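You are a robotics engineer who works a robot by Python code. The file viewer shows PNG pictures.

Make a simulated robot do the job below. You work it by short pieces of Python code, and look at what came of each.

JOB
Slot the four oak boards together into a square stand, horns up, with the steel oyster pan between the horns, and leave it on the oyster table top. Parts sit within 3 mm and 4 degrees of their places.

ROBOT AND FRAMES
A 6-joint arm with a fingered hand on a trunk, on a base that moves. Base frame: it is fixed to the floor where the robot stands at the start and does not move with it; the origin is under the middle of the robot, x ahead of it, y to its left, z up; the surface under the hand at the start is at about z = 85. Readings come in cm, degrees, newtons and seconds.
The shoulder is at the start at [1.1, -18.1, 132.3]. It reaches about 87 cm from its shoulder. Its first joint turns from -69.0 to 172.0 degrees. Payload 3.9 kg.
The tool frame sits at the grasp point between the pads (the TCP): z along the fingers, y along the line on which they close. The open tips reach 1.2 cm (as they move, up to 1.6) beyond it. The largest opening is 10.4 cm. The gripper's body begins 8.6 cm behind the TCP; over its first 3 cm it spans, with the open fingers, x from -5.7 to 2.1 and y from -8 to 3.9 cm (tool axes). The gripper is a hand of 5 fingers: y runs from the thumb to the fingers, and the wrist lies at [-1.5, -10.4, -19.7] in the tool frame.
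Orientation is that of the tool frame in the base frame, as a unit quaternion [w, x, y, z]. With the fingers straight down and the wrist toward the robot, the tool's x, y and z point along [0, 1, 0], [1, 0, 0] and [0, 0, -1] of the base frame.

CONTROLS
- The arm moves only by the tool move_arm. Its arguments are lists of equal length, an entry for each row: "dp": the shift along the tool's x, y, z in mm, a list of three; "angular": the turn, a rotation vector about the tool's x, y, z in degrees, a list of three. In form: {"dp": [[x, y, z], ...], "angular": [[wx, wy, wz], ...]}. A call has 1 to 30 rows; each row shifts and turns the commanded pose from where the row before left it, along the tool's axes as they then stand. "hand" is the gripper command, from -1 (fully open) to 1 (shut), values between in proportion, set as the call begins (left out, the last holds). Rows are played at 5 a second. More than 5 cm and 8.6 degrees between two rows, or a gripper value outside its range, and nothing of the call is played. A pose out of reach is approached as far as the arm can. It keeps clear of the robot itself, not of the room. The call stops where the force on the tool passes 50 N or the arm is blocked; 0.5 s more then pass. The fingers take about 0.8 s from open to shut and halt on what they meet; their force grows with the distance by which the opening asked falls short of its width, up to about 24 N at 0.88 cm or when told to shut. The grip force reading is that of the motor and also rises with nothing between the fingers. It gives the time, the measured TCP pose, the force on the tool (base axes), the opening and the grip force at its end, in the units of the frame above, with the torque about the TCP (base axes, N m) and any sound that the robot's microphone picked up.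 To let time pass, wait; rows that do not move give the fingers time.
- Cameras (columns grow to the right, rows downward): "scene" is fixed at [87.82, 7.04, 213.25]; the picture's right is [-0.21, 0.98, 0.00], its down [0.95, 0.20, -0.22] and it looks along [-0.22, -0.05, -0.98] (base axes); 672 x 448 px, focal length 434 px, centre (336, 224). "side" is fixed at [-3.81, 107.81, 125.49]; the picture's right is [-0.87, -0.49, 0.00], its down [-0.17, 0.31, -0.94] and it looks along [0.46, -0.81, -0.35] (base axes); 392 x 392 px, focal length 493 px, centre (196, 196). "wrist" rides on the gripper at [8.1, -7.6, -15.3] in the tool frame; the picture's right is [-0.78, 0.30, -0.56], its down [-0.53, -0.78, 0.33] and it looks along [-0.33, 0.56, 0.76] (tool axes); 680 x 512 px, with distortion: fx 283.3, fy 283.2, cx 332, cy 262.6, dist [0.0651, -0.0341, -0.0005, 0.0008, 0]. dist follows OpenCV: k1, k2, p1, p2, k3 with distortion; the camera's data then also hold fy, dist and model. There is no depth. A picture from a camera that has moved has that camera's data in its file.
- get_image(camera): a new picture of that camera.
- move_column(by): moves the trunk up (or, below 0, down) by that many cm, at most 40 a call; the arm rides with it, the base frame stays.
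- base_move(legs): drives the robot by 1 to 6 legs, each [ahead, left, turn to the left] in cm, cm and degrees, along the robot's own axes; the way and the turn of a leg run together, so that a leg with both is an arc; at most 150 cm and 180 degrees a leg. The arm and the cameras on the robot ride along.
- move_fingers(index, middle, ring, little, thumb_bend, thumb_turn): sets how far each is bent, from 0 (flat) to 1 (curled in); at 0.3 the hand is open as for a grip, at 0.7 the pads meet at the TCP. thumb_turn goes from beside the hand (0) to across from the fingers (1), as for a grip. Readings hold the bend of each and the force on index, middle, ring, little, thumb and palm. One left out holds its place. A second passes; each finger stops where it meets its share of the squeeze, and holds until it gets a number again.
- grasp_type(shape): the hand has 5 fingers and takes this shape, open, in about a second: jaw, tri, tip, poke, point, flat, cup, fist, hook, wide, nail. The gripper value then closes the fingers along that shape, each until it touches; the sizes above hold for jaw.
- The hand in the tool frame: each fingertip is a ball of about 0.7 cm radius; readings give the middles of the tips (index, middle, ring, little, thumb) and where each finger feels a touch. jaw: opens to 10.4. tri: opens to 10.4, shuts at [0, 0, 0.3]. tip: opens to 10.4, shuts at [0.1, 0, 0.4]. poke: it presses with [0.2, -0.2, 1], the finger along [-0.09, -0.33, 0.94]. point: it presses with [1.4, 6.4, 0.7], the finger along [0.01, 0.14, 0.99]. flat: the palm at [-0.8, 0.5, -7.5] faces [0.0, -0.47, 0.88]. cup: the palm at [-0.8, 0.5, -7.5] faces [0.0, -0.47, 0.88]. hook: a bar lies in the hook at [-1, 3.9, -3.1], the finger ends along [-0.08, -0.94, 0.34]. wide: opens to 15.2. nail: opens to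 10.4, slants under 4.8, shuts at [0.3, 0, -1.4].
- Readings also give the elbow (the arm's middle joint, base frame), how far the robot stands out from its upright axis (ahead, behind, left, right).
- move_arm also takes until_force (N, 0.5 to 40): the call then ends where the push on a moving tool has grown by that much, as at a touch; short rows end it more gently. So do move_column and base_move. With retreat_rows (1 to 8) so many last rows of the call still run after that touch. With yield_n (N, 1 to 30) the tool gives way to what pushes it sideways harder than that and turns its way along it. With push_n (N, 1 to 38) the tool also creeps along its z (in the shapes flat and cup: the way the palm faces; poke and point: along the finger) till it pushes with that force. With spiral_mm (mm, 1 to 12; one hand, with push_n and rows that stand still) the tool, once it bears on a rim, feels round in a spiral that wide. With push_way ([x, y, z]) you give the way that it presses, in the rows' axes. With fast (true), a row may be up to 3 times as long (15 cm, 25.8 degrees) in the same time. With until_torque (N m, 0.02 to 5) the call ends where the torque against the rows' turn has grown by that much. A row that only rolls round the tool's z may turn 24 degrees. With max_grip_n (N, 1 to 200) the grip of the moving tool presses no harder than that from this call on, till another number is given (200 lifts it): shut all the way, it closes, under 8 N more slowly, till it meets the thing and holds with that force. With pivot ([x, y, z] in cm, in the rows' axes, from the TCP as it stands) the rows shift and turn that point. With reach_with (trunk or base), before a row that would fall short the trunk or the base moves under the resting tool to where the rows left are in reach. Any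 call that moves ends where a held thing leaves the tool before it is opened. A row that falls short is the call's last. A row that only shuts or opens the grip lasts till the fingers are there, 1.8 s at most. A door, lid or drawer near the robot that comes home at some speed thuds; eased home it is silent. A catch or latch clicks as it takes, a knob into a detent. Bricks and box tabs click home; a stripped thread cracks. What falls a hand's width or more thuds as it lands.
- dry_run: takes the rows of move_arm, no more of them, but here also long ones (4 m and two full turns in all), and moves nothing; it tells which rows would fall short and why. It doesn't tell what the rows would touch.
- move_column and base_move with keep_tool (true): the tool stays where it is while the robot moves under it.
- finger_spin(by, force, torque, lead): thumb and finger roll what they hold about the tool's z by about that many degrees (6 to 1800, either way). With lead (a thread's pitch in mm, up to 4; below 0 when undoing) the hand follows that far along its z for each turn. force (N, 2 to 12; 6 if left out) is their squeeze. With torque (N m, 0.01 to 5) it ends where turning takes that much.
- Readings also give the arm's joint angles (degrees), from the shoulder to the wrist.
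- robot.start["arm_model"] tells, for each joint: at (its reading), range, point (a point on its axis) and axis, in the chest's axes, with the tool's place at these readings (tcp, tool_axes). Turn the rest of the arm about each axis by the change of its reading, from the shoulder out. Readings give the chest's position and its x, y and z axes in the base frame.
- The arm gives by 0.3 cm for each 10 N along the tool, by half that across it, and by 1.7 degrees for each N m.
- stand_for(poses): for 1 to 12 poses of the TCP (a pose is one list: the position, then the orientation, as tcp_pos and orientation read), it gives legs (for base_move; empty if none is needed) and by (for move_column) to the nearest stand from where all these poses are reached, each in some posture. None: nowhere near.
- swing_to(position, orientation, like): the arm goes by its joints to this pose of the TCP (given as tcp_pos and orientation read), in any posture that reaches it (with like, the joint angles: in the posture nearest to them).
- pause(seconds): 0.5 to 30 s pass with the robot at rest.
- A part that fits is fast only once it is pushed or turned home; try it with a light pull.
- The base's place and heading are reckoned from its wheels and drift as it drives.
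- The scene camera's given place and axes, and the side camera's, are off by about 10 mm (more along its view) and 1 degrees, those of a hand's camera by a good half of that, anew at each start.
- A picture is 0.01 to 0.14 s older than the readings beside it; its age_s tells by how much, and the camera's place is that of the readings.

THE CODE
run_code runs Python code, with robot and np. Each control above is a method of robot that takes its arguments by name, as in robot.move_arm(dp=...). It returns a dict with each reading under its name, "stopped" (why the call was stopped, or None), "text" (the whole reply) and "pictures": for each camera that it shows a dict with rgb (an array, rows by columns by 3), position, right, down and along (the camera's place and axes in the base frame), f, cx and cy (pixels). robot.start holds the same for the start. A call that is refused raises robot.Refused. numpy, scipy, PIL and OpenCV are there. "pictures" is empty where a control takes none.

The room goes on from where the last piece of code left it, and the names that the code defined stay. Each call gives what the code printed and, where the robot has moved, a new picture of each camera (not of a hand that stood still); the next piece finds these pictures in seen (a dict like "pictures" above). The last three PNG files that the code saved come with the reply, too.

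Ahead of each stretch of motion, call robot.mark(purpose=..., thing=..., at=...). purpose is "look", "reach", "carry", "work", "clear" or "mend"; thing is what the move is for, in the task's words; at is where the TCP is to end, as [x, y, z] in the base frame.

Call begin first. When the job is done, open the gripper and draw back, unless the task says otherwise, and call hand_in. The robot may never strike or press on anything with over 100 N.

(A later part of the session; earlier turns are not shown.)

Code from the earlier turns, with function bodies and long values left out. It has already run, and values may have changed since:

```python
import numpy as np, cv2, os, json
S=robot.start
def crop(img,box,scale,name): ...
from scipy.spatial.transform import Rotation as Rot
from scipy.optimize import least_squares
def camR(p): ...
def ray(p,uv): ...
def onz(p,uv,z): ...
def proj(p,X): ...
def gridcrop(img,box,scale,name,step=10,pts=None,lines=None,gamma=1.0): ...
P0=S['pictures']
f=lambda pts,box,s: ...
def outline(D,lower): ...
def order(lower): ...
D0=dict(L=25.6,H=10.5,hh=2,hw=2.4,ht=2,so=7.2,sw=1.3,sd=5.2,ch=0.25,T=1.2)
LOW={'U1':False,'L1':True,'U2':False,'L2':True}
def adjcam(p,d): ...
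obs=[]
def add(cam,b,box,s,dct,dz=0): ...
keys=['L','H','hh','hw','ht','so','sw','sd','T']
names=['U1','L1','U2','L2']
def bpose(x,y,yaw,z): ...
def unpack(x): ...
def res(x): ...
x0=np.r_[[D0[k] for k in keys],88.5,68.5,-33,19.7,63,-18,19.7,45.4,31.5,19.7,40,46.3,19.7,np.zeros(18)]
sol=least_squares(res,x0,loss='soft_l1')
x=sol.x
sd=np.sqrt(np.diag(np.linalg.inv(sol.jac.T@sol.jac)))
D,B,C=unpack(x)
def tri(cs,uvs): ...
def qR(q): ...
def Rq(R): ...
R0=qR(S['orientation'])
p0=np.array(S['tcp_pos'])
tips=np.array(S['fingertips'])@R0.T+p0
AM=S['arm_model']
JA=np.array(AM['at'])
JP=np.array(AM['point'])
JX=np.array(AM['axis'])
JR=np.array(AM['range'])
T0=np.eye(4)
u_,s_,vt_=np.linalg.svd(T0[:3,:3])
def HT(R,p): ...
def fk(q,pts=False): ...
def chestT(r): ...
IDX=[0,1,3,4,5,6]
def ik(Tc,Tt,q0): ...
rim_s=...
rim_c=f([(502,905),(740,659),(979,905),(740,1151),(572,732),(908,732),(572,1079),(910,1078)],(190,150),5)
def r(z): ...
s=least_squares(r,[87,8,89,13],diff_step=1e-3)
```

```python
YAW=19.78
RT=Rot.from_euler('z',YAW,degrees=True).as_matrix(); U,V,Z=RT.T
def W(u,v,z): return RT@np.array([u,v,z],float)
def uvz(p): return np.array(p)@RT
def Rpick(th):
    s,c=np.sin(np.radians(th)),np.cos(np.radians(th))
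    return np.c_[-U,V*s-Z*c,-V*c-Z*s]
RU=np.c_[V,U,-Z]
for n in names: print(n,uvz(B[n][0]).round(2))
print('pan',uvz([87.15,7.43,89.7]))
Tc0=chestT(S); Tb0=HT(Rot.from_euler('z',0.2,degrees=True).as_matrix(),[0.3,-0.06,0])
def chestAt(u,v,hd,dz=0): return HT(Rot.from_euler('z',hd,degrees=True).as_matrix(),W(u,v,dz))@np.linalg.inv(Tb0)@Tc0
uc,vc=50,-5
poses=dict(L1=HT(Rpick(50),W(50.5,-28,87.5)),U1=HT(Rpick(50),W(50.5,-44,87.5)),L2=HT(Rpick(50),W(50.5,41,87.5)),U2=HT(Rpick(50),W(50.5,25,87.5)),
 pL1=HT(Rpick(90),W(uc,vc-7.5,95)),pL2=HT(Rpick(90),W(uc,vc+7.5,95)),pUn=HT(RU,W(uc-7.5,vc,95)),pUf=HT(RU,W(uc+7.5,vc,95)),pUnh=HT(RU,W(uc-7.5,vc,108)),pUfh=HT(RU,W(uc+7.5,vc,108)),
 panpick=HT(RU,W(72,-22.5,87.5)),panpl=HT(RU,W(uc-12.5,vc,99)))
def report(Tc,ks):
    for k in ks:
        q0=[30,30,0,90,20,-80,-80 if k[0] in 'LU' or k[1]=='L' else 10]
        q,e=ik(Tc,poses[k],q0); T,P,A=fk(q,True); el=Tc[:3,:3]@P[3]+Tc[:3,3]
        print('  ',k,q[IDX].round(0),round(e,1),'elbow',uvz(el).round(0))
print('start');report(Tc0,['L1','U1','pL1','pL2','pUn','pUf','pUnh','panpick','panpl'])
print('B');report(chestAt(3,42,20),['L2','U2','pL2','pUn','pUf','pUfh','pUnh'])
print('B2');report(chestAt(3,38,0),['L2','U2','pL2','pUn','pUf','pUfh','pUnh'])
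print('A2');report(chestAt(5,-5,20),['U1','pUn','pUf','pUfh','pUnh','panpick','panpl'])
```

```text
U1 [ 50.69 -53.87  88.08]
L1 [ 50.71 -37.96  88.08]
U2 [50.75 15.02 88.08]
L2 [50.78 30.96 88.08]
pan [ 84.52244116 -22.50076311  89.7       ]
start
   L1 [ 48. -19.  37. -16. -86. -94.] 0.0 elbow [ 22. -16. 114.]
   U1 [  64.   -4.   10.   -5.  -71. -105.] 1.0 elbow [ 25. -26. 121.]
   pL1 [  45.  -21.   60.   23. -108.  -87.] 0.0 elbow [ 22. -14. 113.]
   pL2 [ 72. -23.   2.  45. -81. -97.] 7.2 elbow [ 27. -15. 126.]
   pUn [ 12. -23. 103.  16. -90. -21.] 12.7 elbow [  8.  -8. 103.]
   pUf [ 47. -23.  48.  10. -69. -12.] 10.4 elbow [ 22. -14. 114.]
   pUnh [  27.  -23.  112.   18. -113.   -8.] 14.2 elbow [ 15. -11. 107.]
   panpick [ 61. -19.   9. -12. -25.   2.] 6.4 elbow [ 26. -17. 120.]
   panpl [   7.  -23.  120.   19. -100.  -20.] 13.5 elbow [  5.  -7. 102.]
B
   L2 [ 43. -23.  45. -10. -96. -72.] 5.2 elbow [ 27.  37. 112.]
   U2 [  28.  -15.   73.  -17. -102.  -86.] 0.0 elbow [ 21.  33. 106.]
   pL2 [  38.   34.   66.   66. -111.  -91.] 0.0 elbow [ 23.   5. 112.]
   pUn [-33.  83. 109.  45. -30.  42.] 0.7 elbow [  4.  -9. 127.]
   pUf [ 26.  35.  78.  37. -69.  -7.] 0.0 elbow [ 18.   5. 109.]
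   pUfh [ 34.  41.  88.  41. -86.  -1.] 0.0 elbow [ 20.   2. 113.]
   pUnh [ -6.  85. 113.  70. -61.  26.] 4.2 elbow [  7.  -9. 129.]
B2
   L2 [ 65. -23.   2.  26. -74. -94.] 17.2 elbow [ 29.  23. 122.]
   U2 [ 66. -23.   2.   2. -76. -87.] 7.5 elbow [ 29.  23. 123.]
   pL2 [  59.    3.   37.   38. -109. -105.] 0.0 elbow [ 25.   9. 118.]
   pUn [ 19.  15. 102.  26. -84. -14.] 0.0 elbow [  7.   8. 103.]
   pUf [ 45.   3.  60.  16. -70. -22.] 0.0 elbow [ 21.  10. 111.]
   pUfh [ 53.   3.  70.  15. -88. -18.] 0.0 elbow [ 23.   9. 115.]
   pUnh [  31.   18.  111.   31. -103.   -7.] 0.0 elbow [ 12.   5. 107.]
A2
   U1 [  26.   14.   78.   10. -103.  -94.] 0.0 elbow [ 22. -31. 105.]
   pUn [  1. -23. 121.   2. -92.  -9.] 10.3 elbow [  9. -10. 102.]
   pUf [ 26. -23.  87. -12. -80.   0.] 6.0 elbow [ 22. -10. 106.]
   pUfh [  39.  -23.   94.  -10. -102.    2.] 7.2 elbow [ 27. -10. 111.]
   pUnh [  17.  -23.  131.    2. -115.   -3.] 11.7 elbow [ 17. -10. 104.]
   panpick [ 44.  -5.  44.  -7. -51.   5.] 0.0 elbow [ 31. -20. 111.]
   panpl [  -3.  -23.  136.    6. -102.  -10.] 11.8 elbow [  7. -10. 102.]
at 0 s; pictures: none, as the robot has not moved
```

```python
LOG=[]; VIEWS=[]
last=S
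def Tof(r): return HT(qR(r['orientation']),r['tcp_pos'])
def show(r):
    T=Tof(r)
    print('stop:',r['stopped'],'| t',r['t'],'uvz',uvz(T[:3,3]).round(2),'F',r['ft_force'],'M',r['torque'],'gap',r['finger_gap'],'grip',r['grasp_force'],'ff',r['finger forces'],'q',r['joint angles'])
def do(fn,**k):
    global last
    r=getattr(robot,fn)(**k); last=r; LOG.append((fn,k,{a:b for a,b in r.items() if a!='pictures'})); show(r); return r
def snap(tag,cams=('wrist','scene','side')):
    v=dict(tag=tag,T=Tof(last),r={a:b for a,b in last.items() if a!='pictures'})
    for c in cams:
        g=robot.get_image(camera=c); v[c]=g['pictures'][c]
    VIEWS.append(v); return v
VIEWS.append(dict(tag='start',T=Tof(S),r=S,**P0))
robot.mark(purpose='reach',thing='first lower oak board',at=[float(a) for a in W(50.5,-24.5,93)])
r=do('grasp_type',shape='tri'); print(r['text'])
v=snap('tri')
gridcrop(v['side']['rgb'],(240,20,320,100),12,'b.png',10,gamma=0.6)
gridcrop(v['wrist']['rgb'],(260,180,520,460),4,'c.png',20,gamma=0.7)
gridcrop(v['scene']['rgb'],(170,90,250,180),10,'a.png',10,gamma=0.6)
```

```text
stop: None | t 0.9 uvz [ 33.99 -46.42 106.51] F [0.5, 0.6, 0.7] M [0.0, 0.02, 0.01] gap 10.19 grip 0.2 ff [0.0, 0.0, 0.0, 0.0, 0.0, 0.0] q [19.9, 27.1, 0.0, 120.5, 26.1, -100.1, 13.4]
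t: 0.9
tcp_pos: [47.69, -32.18, 106.51]
orientation: [0.0, 0.707, 0.707, -0.001]
ft_force: [0.5, 0.6, 0.7]
torque: [0.0, 0.02, 0.01]
finger_gap: 10.19
grasp_force: 0.2
shape: tri
bend: [0.31, 0.3, 0.92, 0.92, 0.3, 0.97]
finger forces: [0.0, 0.0, 0.0, 0.0, 0.0, 0.0]
fingertips: [[0.81, 5.8, 0.26], [-0.87, 5.92, 0.37], [-2.57, -0.72, -5.07], [-3.56, -0.93, -5.55], [0.01, -5.92, 0.21]]
joint angles: [19.9, 27.1, 0.0, 120.5, 26.1, -100.1, 13.4]
elbow: [13.83, -33.06, 105.87]
trunk travel left (down, up): [-42.5, 3.2]
robot x, y, heading: [0.3, -0.06, 0.2]
stands out: [55.3, 28.4, 28.4, 40.5]
chest position: [-2.73, -0.42, 132.36]
chest axes: [[1.0, 0.0, -0.0041], [0.0, 1.0, 0.0029], [0.0041, -0.0029, 1.0]]
at 1 s; pictures: scene, wrist, side, b.png, c.png, a.png
```

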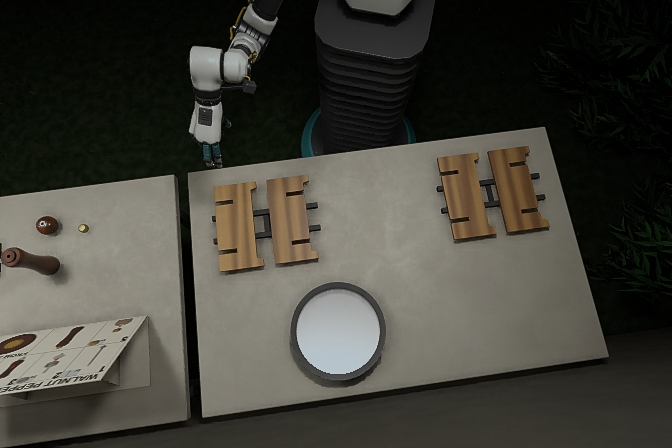

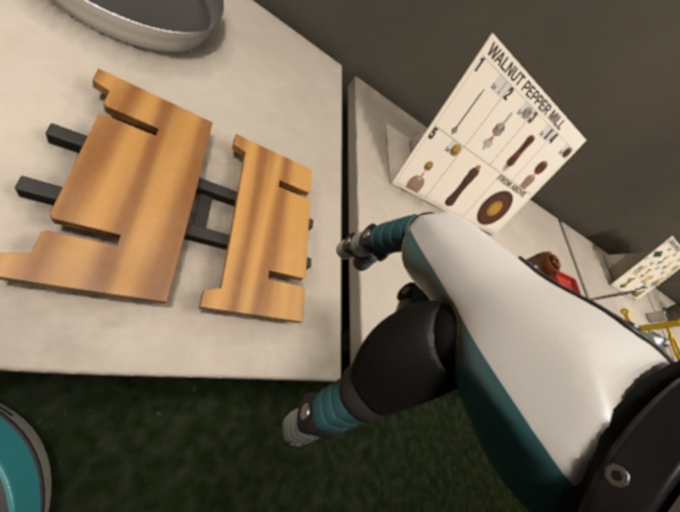

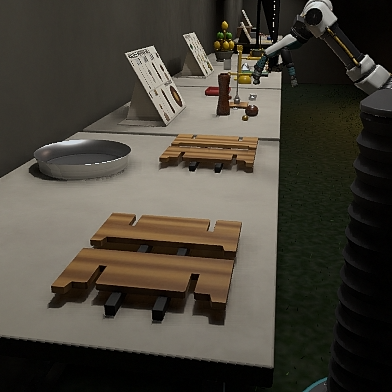

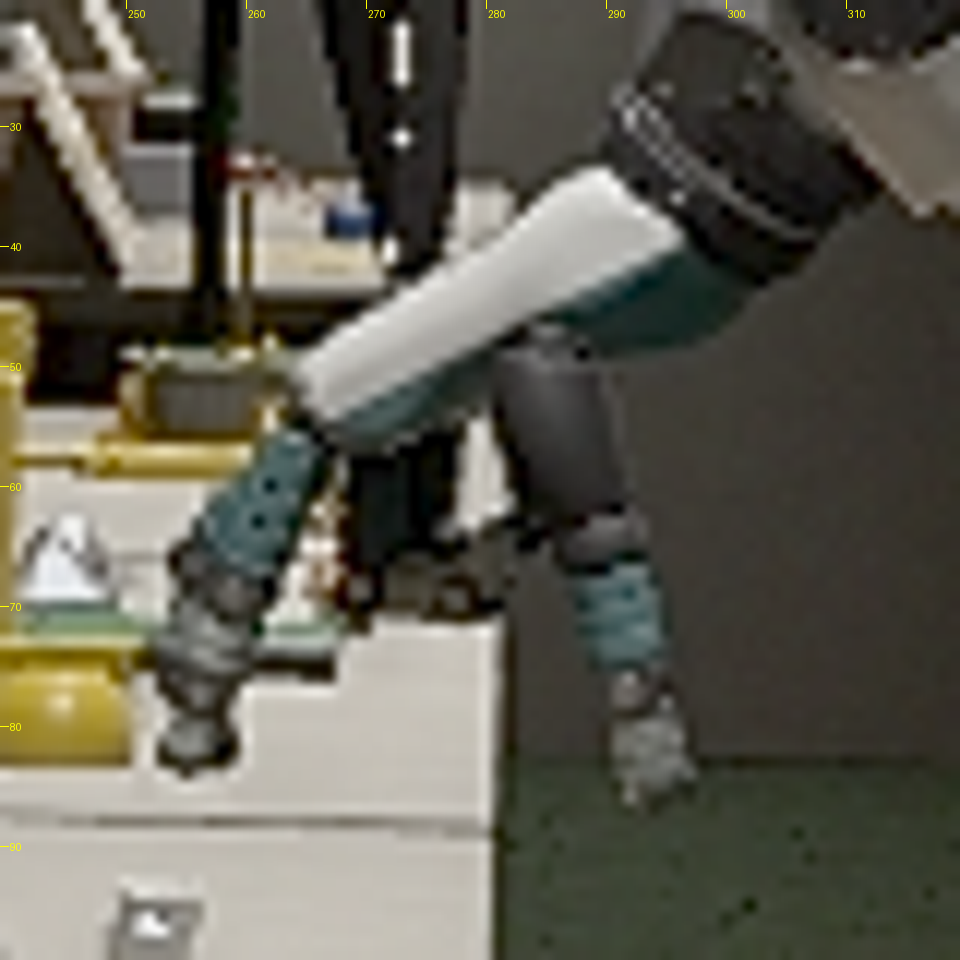

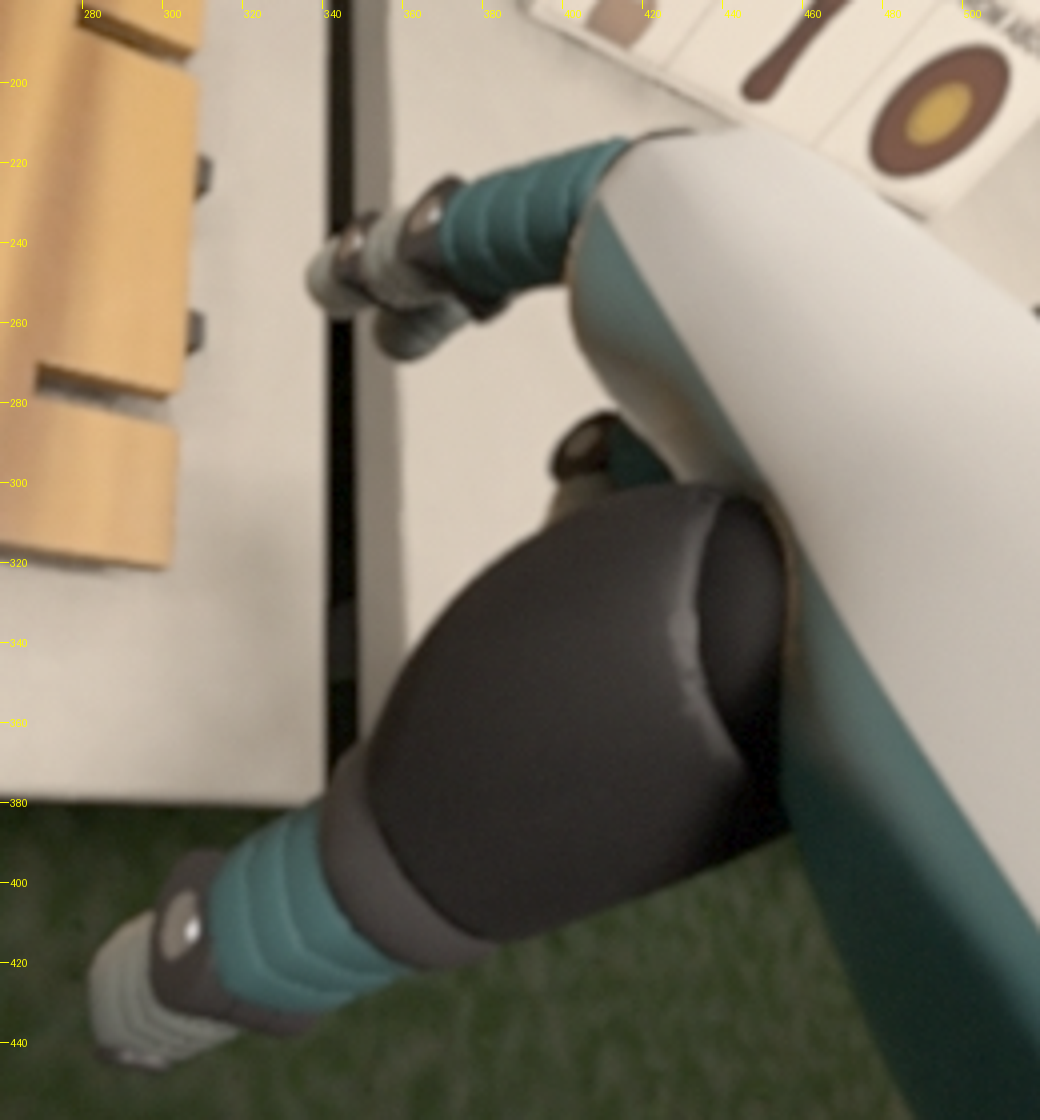

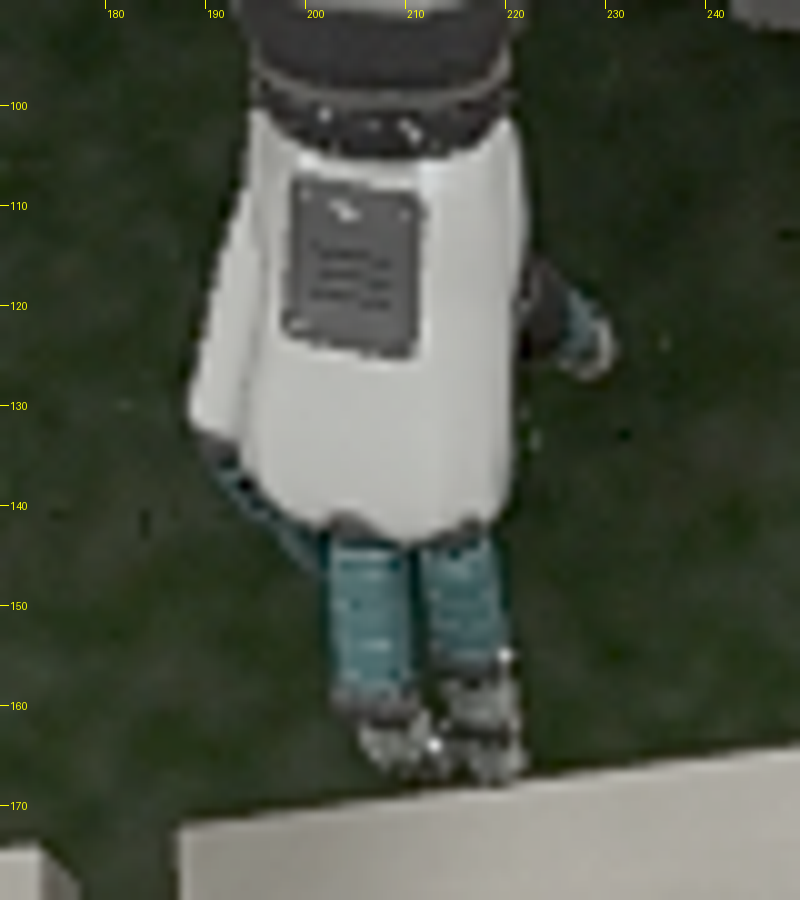

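```python
from scipy.spatial.transform import Slerp
from scipy.interpolate import CubicSpline, PchipInterpolator
def rows_from(Ts,T):
    dp=[];an=[]
    for Tn in Ts:
        d=np.linalg.inv(T)@Tn
        dp.append([float(a) for a in d[:3,3]*10]); an.append([float(a) for a in np.degrees(Rot.from_matrix(d[:3,:3]).as_rotvec())]); T=Tn
    return dict(dp=dp,angular=an)
def path(way,T=None,step=3.5,ang=7.5,ease=True,nmin=1):
    T=Tof(last) if T is None else T
    Ts=[T]+list(way)
    seg=[max(np.linalg.norm(b[:3,3]-a[:3,3])/step,np.degrees(Rot.from_matrix(a[:3,:3].T@b[:3,:3]).magnitude())/ang,1e-3) for a,b in zip(Ts,Ts[1:])]
    s=np.r_[0,np.cumsum(seg)]
    pos=PchipInterpolator(s,np.array([t[:3,3] for t in Ts])); sl=Slerp(s,Rot.from_matrix([t[:3,:3] for t in Ts]))
    n=max(int(np.ceil(s[-1]))+(2 if ease and s[-1]>2 else 0),nmin)
    while True:
        w=np.ones(n)
        if ease and n>=5: w[0]=w[-1]=0.35; w[1]=w[-2]=0.75
        ss=np.clip(np.cumsum(w)/w.sum()*s[-1],0,s[-1])
        out=[HT(sl(a).as_matrix(),pos(a)) for a in ss]
        rw=rows_from(out,T)
        if max(np.linalg.norm(rw['dp'],axis=1))<49 and max(np.linalg.norm(rw['angular'],axis=1))<8.5: return rw
        n+=1
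def hv(w): return float(np.clip(1-2*w/10.4,-1,1))
tgt=HT(Rpick(45),W(50.7,-23.5,95))
rw=path([tgt]); print(len(rw['dp']))
d=robot.dry_run(**rw); print(d['text'])
```

```text
18
would fall short: row 11, 12, 13, 14, 15, 16, 17 (row 11: the arm would meet the robot's body; short by 0.6 cm and 2.0 degrees; another posture of the arm reaches the last pose; with reach_with the robot looks for a place from which the rows are in reach)
fingertips at the last pose, as now bent (base frame): [[53.5, -1.5, 90.9], [55.1, -0.9, 90.7], [56.9, -1.2, 99.3], [57.8, -0.5, 99.8], [57.0, -8.9, 99.2]]
at 1 s; pictures: scene, wrist, side
```

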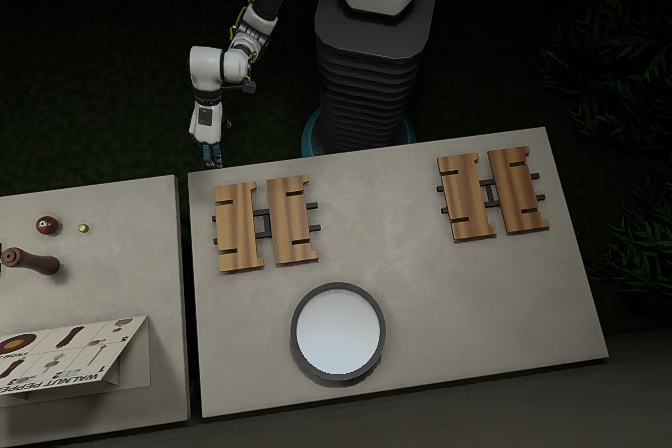

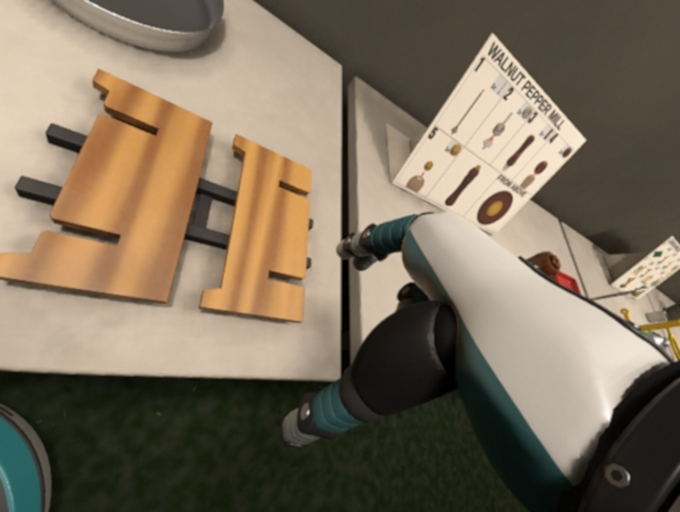

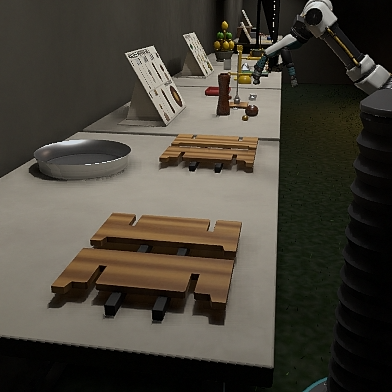

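```python
uc,vc=52,-5
def ang_rep(Tc,T,q0):
    q,e=ik(Tc,T,q0); return q,e
poses=dict(L1pre=HT(Rpick(45),W(50.7,-23.5,95)),L1=HT(Rpick(45),W(50.5,-27,87)),L1up=HT(Rpick(50),W(50.5,-31,96)),L1v=HT(Rpick(90),W(51,-22,103)),U1=HT(Rpick(45),W(50.5,-43,87)),U1up=HT(Rpick(50),W(50.5,-47,96)),
 pL1=HT(Rpick(90),W(uc,vc-7.5,95)),pL2=HT(Rpick(90),W(uc,vc+7.5,95)),pL2h=HT(Rpick(90),W(uc,vc+7.5,100)),pUn=HT(RU,W(uc-7.5,vc,95)),pUf=HT(RU,W(uc+7.5,vc,95)),pUnh=HT(RU,W(uc-7.5,vc,108)),pUfh=HT(RU,W(uc+7.5,vc,108)))
for b in [(2,14,20,0),(2,22,20,0),(2,12,10,0),(2,18,20,-6),(2,5,35,0)]:
    print(b);report(chestAt(*b),['L1pre','L1','L1up','L1v','pL1','pL2','pL2h','U1','U1up','pUn','pUnh','pUfh'])
```

```text
(2, 14, 20, 0)
   L1pre [  34.    9.   78.   -0. -111.  -95.] 0.0 elbow [ 24.  -9. 107.]
   L1 [ 32.  12.  65.   2. -97. -96.] 0.0 elbow [ 22. -11. 106.]
   L1up [  37.   21.   73.   15. -110.  -98.] 0.0 elbow [ 24. -16. 109.]
   L1v [  40.   34.   78.   72. -115.  -77.] 1.0 elbow [ 23. -23. 113.]
   pL1 [  36.   19.   77.   57. -111.  -79.] 0.0 elbow [ 24. -15. 109.]
   pL2 [  33.   -1.   85.   39. -112.  -72.] 0.0 elbow [ 24.  -3. 106.]
   pL2h [  35.    0.   91.   44. -115.  -66.] 1.3 elbow [ 24.  -4. 107.]
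   U1 [  50.   26.   27.    9.  -77. -112.] 0.0 elbow [ 28. -18. 115.]
   U1up [  62.   32.   22.   12.  -86. -119.] 0.0 elbow [ 29. -22. 122.]
   pUn [  4. -11. 121.  -9. -88.  -6.] 0.0 elbow [  8.   2. 100.]
   pUnh [  22.  -13.  130.  -14. -113.   -9.] 0.0 elbow [ 18.   4. 104.]
   pUfh [ 38.  -7.  97.  -7. -98.  -1.] 0.0 elbow [ 26.  -0. 108.]
(2, 22, 20, 0)
   L1pre [  36.   19.   71.    8. -107.  -99.] 0.0 elbow [ 24.  -7. 109.]
   L1 [  36.   20.   54.    8.  -91. -102.] 0.0 elbow [ 24.  -8. 109.]
   L1up [  43.   28.   59.   18. -103. -105.] 0.0 elbow [ 25. -12. 113.]
   L1v [  48.   38.   60.   68. -115.  -91.] 1.5 elbow [ 24. -17. 117.]
   pL1 [  41.   27.   65.   60. -111.  -88.] 0.0 elbow [ 24. -11. 112.]
   pL2 [  34.   10.   83.   50. -112.  -74.] 0.0 elbow [ 23.  -2. 107.]
   pL2h [  35.   13.   90.   56. -115.  -67.] 0.8 elbow [ 24.  -3. 108.]
   U1 [  56.   31.   13.   10.  -65. -120.] 2.8 elbow [ 28. -13. 119.]
   U1up [  65.   37.   14.   12.  -75. -127.] 3.4 elbow [ 28. -16. 124.]
   pUn [  2.  13. 122.  10. -86.   7.] 0.0 elbow [  7.  -3. 100.]
   pUnh [  17.   17.  133.   17. -111.   13.] 0.0 elbow [ 15.  -6. 103.]
   pUfh [ 38.   8.  97.   8. -98.   1.] 0.0 elbow [ 25.  -0. 108.]
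(2, 12, 10, 0)
   L1pre [  41.   -5.   66.  -12. -106. -100.] 0.0 elbow [ 24.  -7. 109.]
   L1 [  40.   -1.   53.   -9.  -91. -100.] 0.0 elbow [ 23. -10. 109.]
   L1up [  46.    6.   61.    1. -106. -104.] 0.0 elbow [ 24. -14. 111.]
   L1v [  49.   16.   67.   56. -115.  -84.] 2.7 elbow [ 24. -20. 114.]
   pL1 [  44.    3.   66.   42. -113.  -86.] 0.0 elbow [ 24. -12. 111.]
   pL2 [  39.  -15.   73.   27. -111.  -80.] 0.0 elbow [ 23.  -1. 110.]
   pL2h [  42.  -16.   77.   28. -115.  -75.] 0.9 elbow [ 24.  -1. 111.]
   U1 [  61.   13.   11.   -1.  -68. -111.] 0.8 elbow [ 28. -19. 120.]
   U1up [  70.   19.   12.    4.  -79. -118.] 0.9 elbow [ 28. -22. 124.]
   pUn [  9. -23. 114. -12. -87. -17.] 1.6 elbow [ 10.   5. 103.]
   pUnh [  26.  -23.  121.  -13. -111.  -16.] 2.6 elbow [ 18.   4. 106.]
   pUfh [ 42. -22.  86. -16. -92.  -6.] 0.0 elbow [ 24.   2. 112.]
(2, 18, 20, -6)
   L1pre [  38.   15.   79.    3. -115.  -97.] 1.3 elbow [ 25.  -8. 103.]
   L1 [  35.   18.   70.    7. -104.  -98.] 0.0 elbow [ 23. -10. 102.]
   L1up [  43.   26.   72.   18. -115. -100.] 0.2 elbow [ 25. -15. 107.]
   L1v [  43.   42.   79.   80. -115.  -74.] 2.5 elbow [ 22. -22. 110.]
   pL1 [  39.   26.   80.   66. -115.  -74.] 0.5 elbow [ 24. -15. 105.]
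   pL2 [  35.    7.   92.   52. -115.  -64.] 1.5 elbow [ 24.  -4. 101.]
   pL2h [  37.   11.   98.   61. -115.  -57.] 2.9 elbow [ 25.  -7. 102.]
   U1 [  57.   30.   25.    9.  -81. -116.] 0.0 elbow [ 28. -17. 113.]
   U1up [  73.   35.   13.    7.  -85. -124.] 0.9 elbow [ 30. -19. 121.]
   pUn [  10.    1.  128.    1. -101.    1.] 0.0 elbow [11. -1. 94.]
   pUnh [  22.   17.  138.   24. -115.   18.] 2.9 elbow [ 18. -10.  98.]
   pUfh [  45.    0.   98.    0. -106.    0.] 0.0 elbow [ 28.  -0. 105.]
(2, 5, 35, 0)
   L1pre [  19.   18.   98.   10. -115.  -76.] 1.7 elbow [ 23. -19. 104.]
   L1 [  15.   21.   88.   13. -105.  -78.] 0.0 elbow [ 21. -21. 103.]
   L1up [  16.   37.   99.   36. -114.  -70.] 0.0 elbow [ 22. -29. 108.]
   L1v [ 15.  59. 100.  95. -92. -59.] 0.0 elbow [ 22. -38. 117.]
   pL1 [ 18.  34.  99.  71. -98. -59.] 0.0 elbow [ 23. -27. 107.]
   pL2 [  25.    5.   99.   43. -107.  -57.] 0.0 elbow [ 24. -11. 104.]
   pL2h [  28.    6.  103.   46. -113.  -51.] 0.0 elbow [ 26. -11. 105.]
   U1 [ 12.  42.  76.  33. -92. -84.] 0.0 elbow [ 21. -32. 109.]
   U1up [ 11.  58.  81.  54. -97. -83.] 0.0 elbow [ 21. -38. 116.]
   pUn [ -2. -16. 127. -21. -86.   3.] 0.0 elbow [  7.  -3. 100.]
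   pUnh [  18.  -19.  135.  -29. -112.   -6.] 0.0 elbow [ 17.   1. 104.]
   pUfh [  33.   -2.  107.  -11. -103.    9.] 0.0 elbow [ 27.  -6. 106.]
at 1 s; pictures: none, as the robot has not moved
```

```python
def fast_ik(Tl,q):
    q=np.array(q,float)
    for it in range(40):
        T,P,A=fk(q,True)
        e=np.r_[Tl[:3,3]-T[:3,3],20*Rot.from_matrix(Tl[:3,:3]@T[:3,:3].T).as_rotvec()]
        if np.linalg.norm(e)<0.01: break
        J=np.array([np.r_[np.cross(A[i],T[:3,3]-P[i]),20*A[i]] for i in IDX]).T
        dq=J.T@np.linalg.solve(J@J.T+1.0*np.eye(6),e); dq*=min(1,0.4/np.abs(dq).max())
        q[IDX]+=np.degrees(dq); q[3]=max(q[3],3)
    return q,np.linalg.norm(e)
def margin(q,e):
    if e>0.1: return -50-e
    return min(q[1]-0,(q[3]-25)/1.5,140-q[3],115-abs(q[5]),abs(q[5])-25,160-abs(q[4]),168-abs(q[6]))
def evalb(b,ks):
    Ti=np.linalg.inv(chestAt(*b)); out=[]
    for k in ks:
        q0=[30,30,0,90,20,-80,-80 if k[0] in 'LU' or k[1]=='L' else 10]
        out.append(margin(*fast_ik(Ti@poses[k],q0)))
    return out
import itertools
ks=['L1pre','L1','L1up','L1v','pL1']
R_=[]
for b in itertools.product([-4,2],[-15,-5,5,15,25],[20,35,50,65],[0,3]):
    m=evalb(b,ks); R_.append((min(m),b,np.round(m)))
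R_.sort(key=lambda a:-a[0])
for a in R_[:10]: print(a)
ks=['pL2','pL2h','U1','U1up','pUn','pUnh','pUf','pUfh']
R_=[]
for b in itertools.product([-4,2],[-15,-5,5,15,25],[20,35,50,65],[3]):
    m=evalb(b,ks); R_.append((min(m),b,np.round(m)))
R_.sort(key=lambda a:-a[0])
for a in R_[:10]: print(a)
```

```text
(np.float64(9.679753400041108), (2, 25, 35, 3), array([17., 26., 23., 10., 21.]))
(np.float64(8.71058912496387), (-4, 25, 50, 3), array([17., 20., 24.,  9., 22.]))
(np.float64(8.250893291727778), (2, 25, 35, 0), array([14., 26., 20.,  8., 20.]))
(np.float64(8.216481967573102), (-4, 15, 35, 3), array([11., 20., 15.,  8., 16.]))
(np.float64(7.120131816474085), (2, 15, 35, 3), array([ 7., 22., 16., 23., 23.]))
(np.float64(6.677936381425326), (-4, 5, 35, 3), array([ 7., 18.,  8., 11., 16.]))
(np.float64(5.960394608024004), (-4, 15, 35, 0), array([ 7., 22., 11.,  6., 14.]))
(np.float64(2.9584843091970328), (2, 15, 35, 0), array([ 3., 17., 13., 22., 22.]))
(np.float64(2.419004709615999), (-4, -5, 35, 3), array([ 2.,  6.,  4.,  9., 13.]))
(np.float64(1.9027791796420104), (-4, 5, 35, 0), array([ 2., 16.,  3.,  9., 13.]))
(np.float64(2.07670811405481), (-4, 5, 50, 3), array([25., 21., 27., 31., 16.,  2., 22., 19.]))
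(np.float64(-3.4944647492931438), (2, 15, 35, 3), array([15., 11., 14., 16., 12., -3., 16., 17.]))
(np.float64(-9.757814199637378), (-4, 5, 35, 3), array([  6.,   6.,  12.,  18.,  -8., -10.,   1.,   1.]))
(np.float64(-11.214636077807711), (-4, -5, 50, 3), array([ 12.,  13.,  29.,  23.,  -9., -11.,   6.,   7.]))
(np.float64(-18.749183572135802), (2, 5, 35, 3), array([  5.,   5.,  27.,  21., -14., -19.,  -2.,  -2.]))
(np.float64(-28.826583139250882), (-4, -15, 50, 3), array([ -1.,  -1.,  19.,  20., -24., -29.,  -6.,  -7.]))
(np.float64(-32.148359784003254), (-4, -5, 35, 3), array([ -7.,  -7.,  23.,  12., -26., -32., -11., -13.]))
(np.float64(-40.05447958321899), (2, 5, 20, 3), array([-14., -15.,  16.,  16., -32., -40., -18., -21.]))
(np.float64(-45.840126839291976), (-4, -15, 35, 3), array([-16., -17.,  13.,   6., -38., -46., -20., -23.]))
(np.float64(-46.525102173570026), (2, -5, 35, 3), array([-11., -11.,  19.,  12., -36., -47., -16., -19.]))
at 1 s; pictures: none, as the robot has not moved
```

```python
def leg_to(u,v,hd):
    x,y,h=last['robot x, y, heading']; d=W(u,v,0)[:2]-[x,y]; t=np.radians(hd-h)
    a=np.radians(h)+t/2; k=1 if abs(t)<1e-6 else (t/2)/np.sin(t/2)
    return [float(k*(d[0]*np.cos(a)+d[1]*np.sin(a))),float(k*(-d[0]*np.sin(a)+d[1]*np.cos(a))),float(hd-h)]
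print(evalb((-1,17,37,0),['L1pre','L1','L1up','L1v','pL1']))
lg=leg_to(-1,17,37); print(lg)
robot.mark(purpose='reach',thing='first lower oak board',at=[float(a) for a in W(50.7,-23.5,93)])
r=do('base_move',legs=[lg]); b=r['robot x, y, heading']; print(b,uvz([b[0],b[1],0]))
v=snap('baseA')
```

```text
[np.float64(6.666373401759429), np.float64(20.795060144821463), np.float64(14.396662211738104), np.float64(15.114072989675222), np.float64(20.37065898269529)]
[-1.6431675733830358, 17.42634812935816, 36.8]
stop: None | t 3.5 uvz [ 54.23   1.91 106.73] F [0.2, 0.3, 0.3] M [0.01, 0.0, 0.0] gap 10.19 grip 0.0 ff [0.0, 0.1, 0.0, 0.0, 0.1, 0.0] q [20.0, 26.9, 0.0, 120.4, 26.0, -100.2, 13.3]
[-6.67, 15.82, 37.9] [-0.9228252  17.14379461  0.        ]
at 4 s; pictures: scene, wrist, side
```

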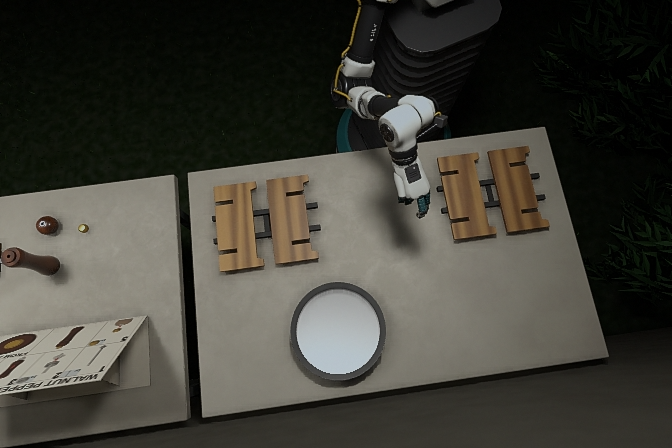

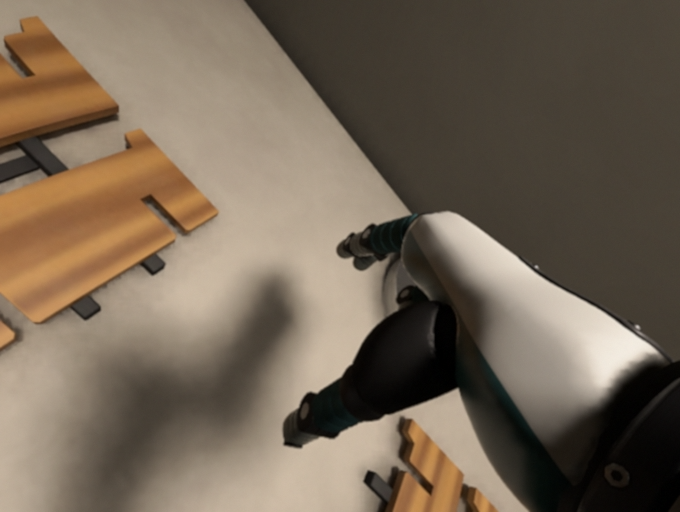

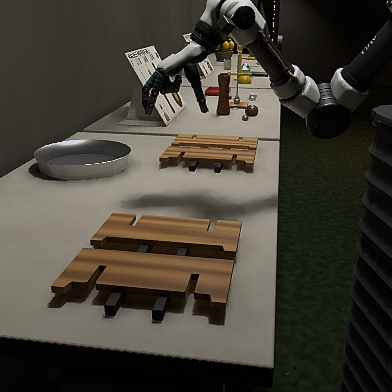

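```python
def go(way,check=True,**k):
    pk={a:k.pop(a) for a in ['step','ang','ease','nmin'] if a in k}
    rw=path(way,**pk)
    if check:
        d=robot.dry_run(**rw)
        if 'fall short' in d['text'].split('\n')[0] and 'would fall short' in d['text']:
            print('NOT RUN:',d['text']); return None
    return do('move_arm',**rw,**k)
tgt=HT(Rpick(45),W(50.7,-23.0,93))
r=go([tgt],hand=hv(3.4)); print(r['fingertips'],r['bend'])
v=snap('L1pre')
gridcrop(v['wrist']['rgb'],(240,200,480,440),5,'c.png',20,gamma=0.7)
```

```text
stop: None | t 7.5 uvz [ 50.76 -22.86  92.93] F [0.1, -0.3, 0.8] M [0.0, -0.01, -0.02] gap 3.52 grip 0.1 ff [0.1, 0.0, 0.0, 0.0, 0.0, 0.1] q [14.8, 41.0, 0.0, 88.7, 33.0, -105.7, -74.5]
[[1.0, 2.42, 0.43], [-0.93, 2.41, 0.44], [-2.57, -0.69, -5.54], [-3.59, -0.77, -6.23], [-0.01, -2.52, 0.31]] [0.56, 0.57, 0.95, 0.96, 0.56, 1.0]
at 8 s; pictures: scene, wrist, side, c.png
```

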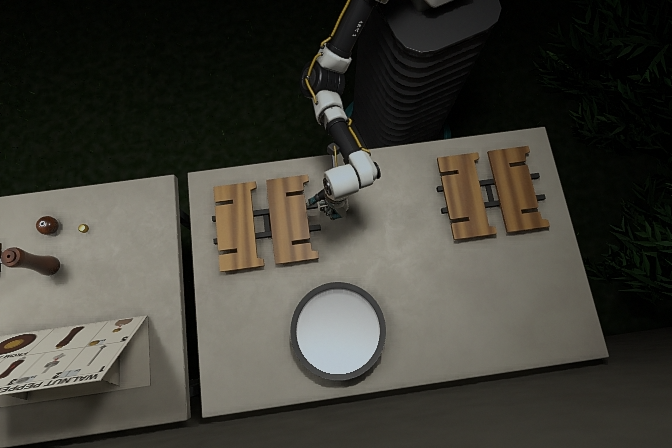

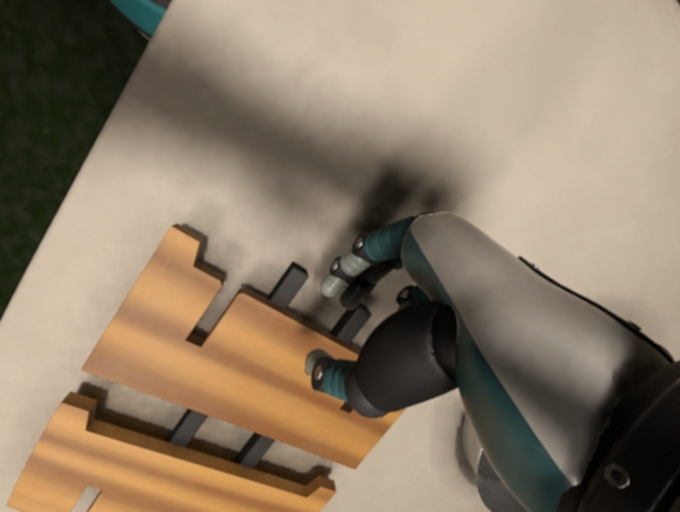

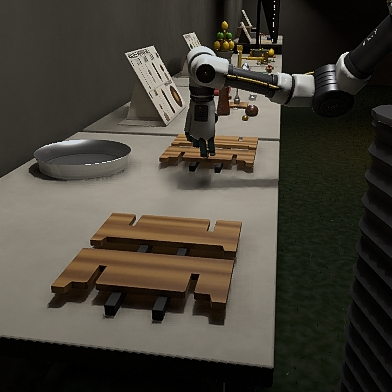

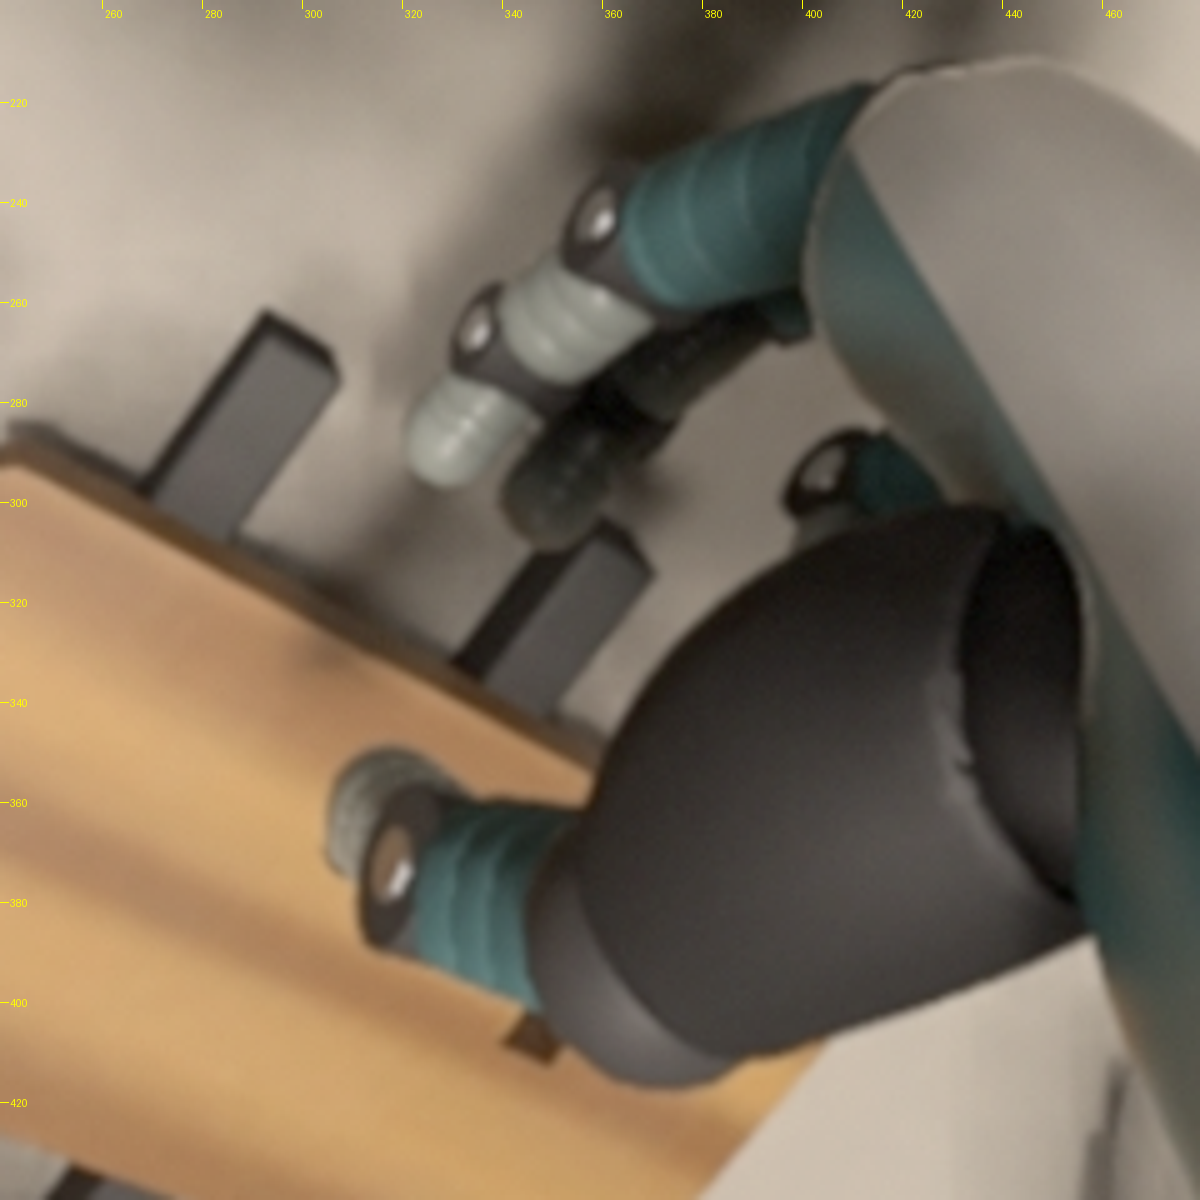

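```python
from scipy.ndimage import map_coordinates, gaussian_filter1d
def poly(D,lower):
    P=outline(D,lower); return np.array([P[k] for k in order(lower)])
_ras={}
def raster(D,lower):
    key=(lower,)+tuple(round(D[k],2) for k in sorted(D))
    if key not in _ras:
        m=np.zeros((400,700),np.uint8); cv2.fillPoly(m,[np.round((poly(D,lower)+[17.5,3])*20).astype(np.int32)],1)
        _ras[key]=cv2.erode(m,np.ones((3,3),np.uint8))
    return _ras[key]
def occluded(X,o,Tb,D,lower):
    Ti=np.linalg.inv(Tb); x=X@Ti[:3,:3].T+Ti[:3,3]; oo=Ti[:3,:3]@o+Ti[:3,3]
    d=oo-x; L=np.linalg.norm(d,axis=1,keepdims=True); d=d/L
    lo=np.array([-13.2,-0.1,-D['T']/2+0.03]); hi=np.array([13.2,13,D['T']/2-0.03])
    d=np.where(np.abs(d)<1e-9,1e-9,d); t1=(lo-x)/d; t2=(hi-x)/d
    ta=np.maximum(np.minimum(t1,t2).max(1),0.12); tb=np.minimum(np.maximum(t1,t2).min(1),L[:,0])
    m=raster(D,lower); occ=np.zeros(len(X),bool)
    for s in np.linspace(0,1,30):
        p=x+d*(ta+(tb-ta)*s)[:,None]
        i=np.clip(((p[:,1]+3)*20).round().astype(int),0,399); j=np.clip(((p[:,0]+17.5)*20).round().astype(int),0,699)
        occ|=(tb>ta)&(m[i,j]>0)
    return occ
def spts(D,lower,Tb,sm):
    P=poly(D,lower); i=sm[:,0].astype(int); a=P[i]; b=P[(i+1)%len(P)]
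    x=np.c_[a+(b-a)*sm[:,1:2],sm[:,2]*D['T']/2]
    return x@Tb[:3,:3].T+Tb[:3,3]
def woodness(c): return (c[...,0]-c[...,2])/(c.sum(-1)+25)
def measure(cam,D,lower,Tb,others=(),R=4,mask=None,sp=None,wthr=0.13):
    img=cam['rgb'].astype(float); o=np.array(cam['position']); P=poly(D,lower); n=len(P)
    sc=cam['f']/np.linalg.norm(Tb[:3,:3]@[0,5,0]+Tb[:3,3]-o); sp=sp or max(0.35,2.5/sc)
    sm=[];n2=[];tg=[]
    for i in range(n):
        e=P[(i+1)%n]-P[i]; L=np.linalg.norm(e)
        if L<0.9: continue
        mg=min(0.45*L,max(0.25,1.8/sc))
        for t in np.linspace(mg/L,1-mg/L,max(1,int((L-2*mg)/sp)+1)):
            for s in (1,-1): sm.append((i,t,s)); n2.append((e[1]/L,-e[0]/L,0)); tg.append((e[0]/L,e[1]/L,0))
    sm=np.array(sm); Rb=Tb[:3,:3]; n2=np.array(n2)@Rb.T; tg=np.array(tg)@Rb.T; n1=sm[:,2:3]*Rb[:,2]
    X=spts(D,lower,Tb,sm); vw=o-X; v1=(n1*vw).sum(1)>0; v2=(n2*vw).sum(1)>0
    cz=(X-o)@camR(cam).T
    ok=(v1|v2)&(cz[:,2]>3)&(np.hypot(cz[:,0],cz[:,1])<1.45*cz[:,2])
    for T2,l2 in [(Tb,lower)]+list(others): ok&=~occluded(X,o,T2,D,l2)
    uv=proj(cam,X); t2=proj(cam,X+0.05*tg)-uv; t2/=np.linalg.norm(t2,axis=1,keepdims=True)+1e-12; nn=np.c_[t2[:,1],-t2[:,0]]
    inn=np.where(v1[:,None],-n2,-n1)   # direction into a visible face
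    si=((proj(cam,X+0.05*inn)-uv)*nn).sum(1); nn*=np.where(si>0,-1,1)[:,None]  # nn points out of that face
    wside=np.abs(((proj(cam,X-n1*D['T'])-uv)*nn).sum(1))
    ok&=~((~v1)&(wside<3.0))
    h,w=img.shape[:2]; ok&=(uv[:,0]>R+4)&(uv[:,0]<w-R-5)&(uv[:,1]>R+4)&(uv[:,1]<h-R-5)
    if mask is not None: ok&=mask[np.clip(uv[:,1].round().astype(int),0,h-1),np.clip(uv[:,0].round().astype(int),0,w-1)]==0
    ss=np.arange(-R-3,R+3.01,0.25); out=[]
    for k in np.where(ok)[0]:
        pr=0
        for tt in (-1,0,1):
            q=uv[k]+ss[:,None]*nn[k]+tt*t2[k]; pr=pr+np.stack([map_coordinates(img[...,c],[q[:,1],q[:,0]],order=1) for c in range(3)],1)/3
        g=gaussian_filter1d(pr,2.5,axis=0,order=1)*4; gm=np.linalg.norm(g,axis=1); wd=woodness(pr)
        crease=v1[k] and v2[k]
        j=np.arange(12,len(ss)-12); win=wd[j-7]>wthr
        if crease and wside[k]>=3: win&=wd[j+6]>wthr*0.7
        pk=(gm[j]>=gm[j-1])&(gm[j]>gm[j+1])&win&(gm[j]>5)
        if not pk.any(): continue
        scv=gm[j]*np.exp(-0.5*(ss[j]/(0.8*R))**2)
        if not crease: scv=scv*(0.25+np.clip((wd[j-7]-wd[j+8])/0.1,0,1))
        jj=j[np.argmax(np.where(pk,scv,-1))]
        dd=0.5*(gm[jj-1]-gm[jj+1])/(gm[jj-1]-2*gm[jj]+gm[jj+1]-1e-9)
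        out.append(np.r_[sm[k],uv[k]+(ss[jj]+0.25*dd)*nn[k],nn[k],0.5 if (v2[k] and wside[k]<3) else 1])
    return np.array(out).reshape(-1,8)
def eres(cam,D,lower,Tb,m):
    return ((proj(cam,spts(D,lower,Tb,m[:,:3]))-m[:,3:5])*m[:,5:7]).sum(1)*m[:,7]
def wire(cam,D,lower,Tb):
    P=poly(D,lower); Q=np.vstack([np.linspace(P[i],P[(i+1)%len(P)],6) for i in range(len(P))]); L=[]
    for s in (1,-1):
        X=np.c_[Q,np.full(len(Q),s*D['T']/2)]@Tb[:3,:3].T+Tb[:3,3]
        cz=(X-cam['position'])@camR(cam).T; ok=(cz[:,2]>2)&(np.hypot(cz[:,0],cz[:,1])<1.6*cz[:,2])
        uv=proj(cam,X)
        L+=[uv[i:i+2] for i in range(len(uv)-1) if ok[i] and ok[i+1]]
    return L
def dT(d): return HT(Rot.from_rotvec(np.radians(d[3:6])).as_matrix(),d[:3])
def camT(p): return HT(camR(p).T,p['position'])
def withT(p,T):
    q=dict(p); q['position']=T[:3,3]; q['right'],q['down'],q['along']=T[:3,:3].T; return q
for v in VIEWS: print(v['tag'],(np.linalg.inv(v['T'])@camT(v['wrist']))[:3].round(3).ravel())
HM=np.zeros((512,680),np.uint8)
cv2.fillPoly(HM,[np.array([(315,290),(330,250),(360,222),(440,203),(530,252),(680,350),(680,512),(520,512),(455,402),(380,424),(345,408),(300,395),(296,345),(350,345),(340,315)],np.int32)],1)
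HM0=HM.copy(); cv2.fillPoly(HM0,[np.array([(275,410),(340,360),(370,420),(285,455)],np.int32)],1)
v=VIEWS[-1]; ls=[]
BT={n:HT(B[n][1],B[n][0]-[0,0,D['T']/2]) for n in names}
for n in names: ls+=wire(v['wrist'],D,LOW[n],BT[n])
gridcrop(v['wrist']['rgb'],(0,200,450,512),3,'a.png',20,lines=ls,pts=proj(v['wrist'],np.array(v['r']['fingertips'])@v['T'][:3,:3].T+v['T'][:3,3]))
v=VIEWS[-2]; ls=[]
for n in names: ls+=wire(v['wrist'],D,LOW[n],BT[n])
gridcrop(v['wrist']['rgb'],(0,0,520,512),2.2,'b.png',20,lines=ls)
```

```text
start [ -0.777  -0.533  -0.335   8.01    0.294  -0.778   0.556  -7.709  -0.557
   0.334   0.761 -15.2  ]
tri [ -0.777  -0.534  -0.333   8.008   0.296  -0.776   0.556  -7.762  -0.556
   0.334   0.761 -15.23 ]
baseA [ -0.776  -0.536  -0.333   8.099   0.297  -0.775   0.557  -7.634  -0.557
   0.333   0.761 -15.163]
L1pre [ -0.776  -0.535  -0.335   8.299   0.297  -0.778   0.554  -7.555  -0.557
   0.33    0.762 -15.207]
at 8 s; pictures: a.png, b.png
```

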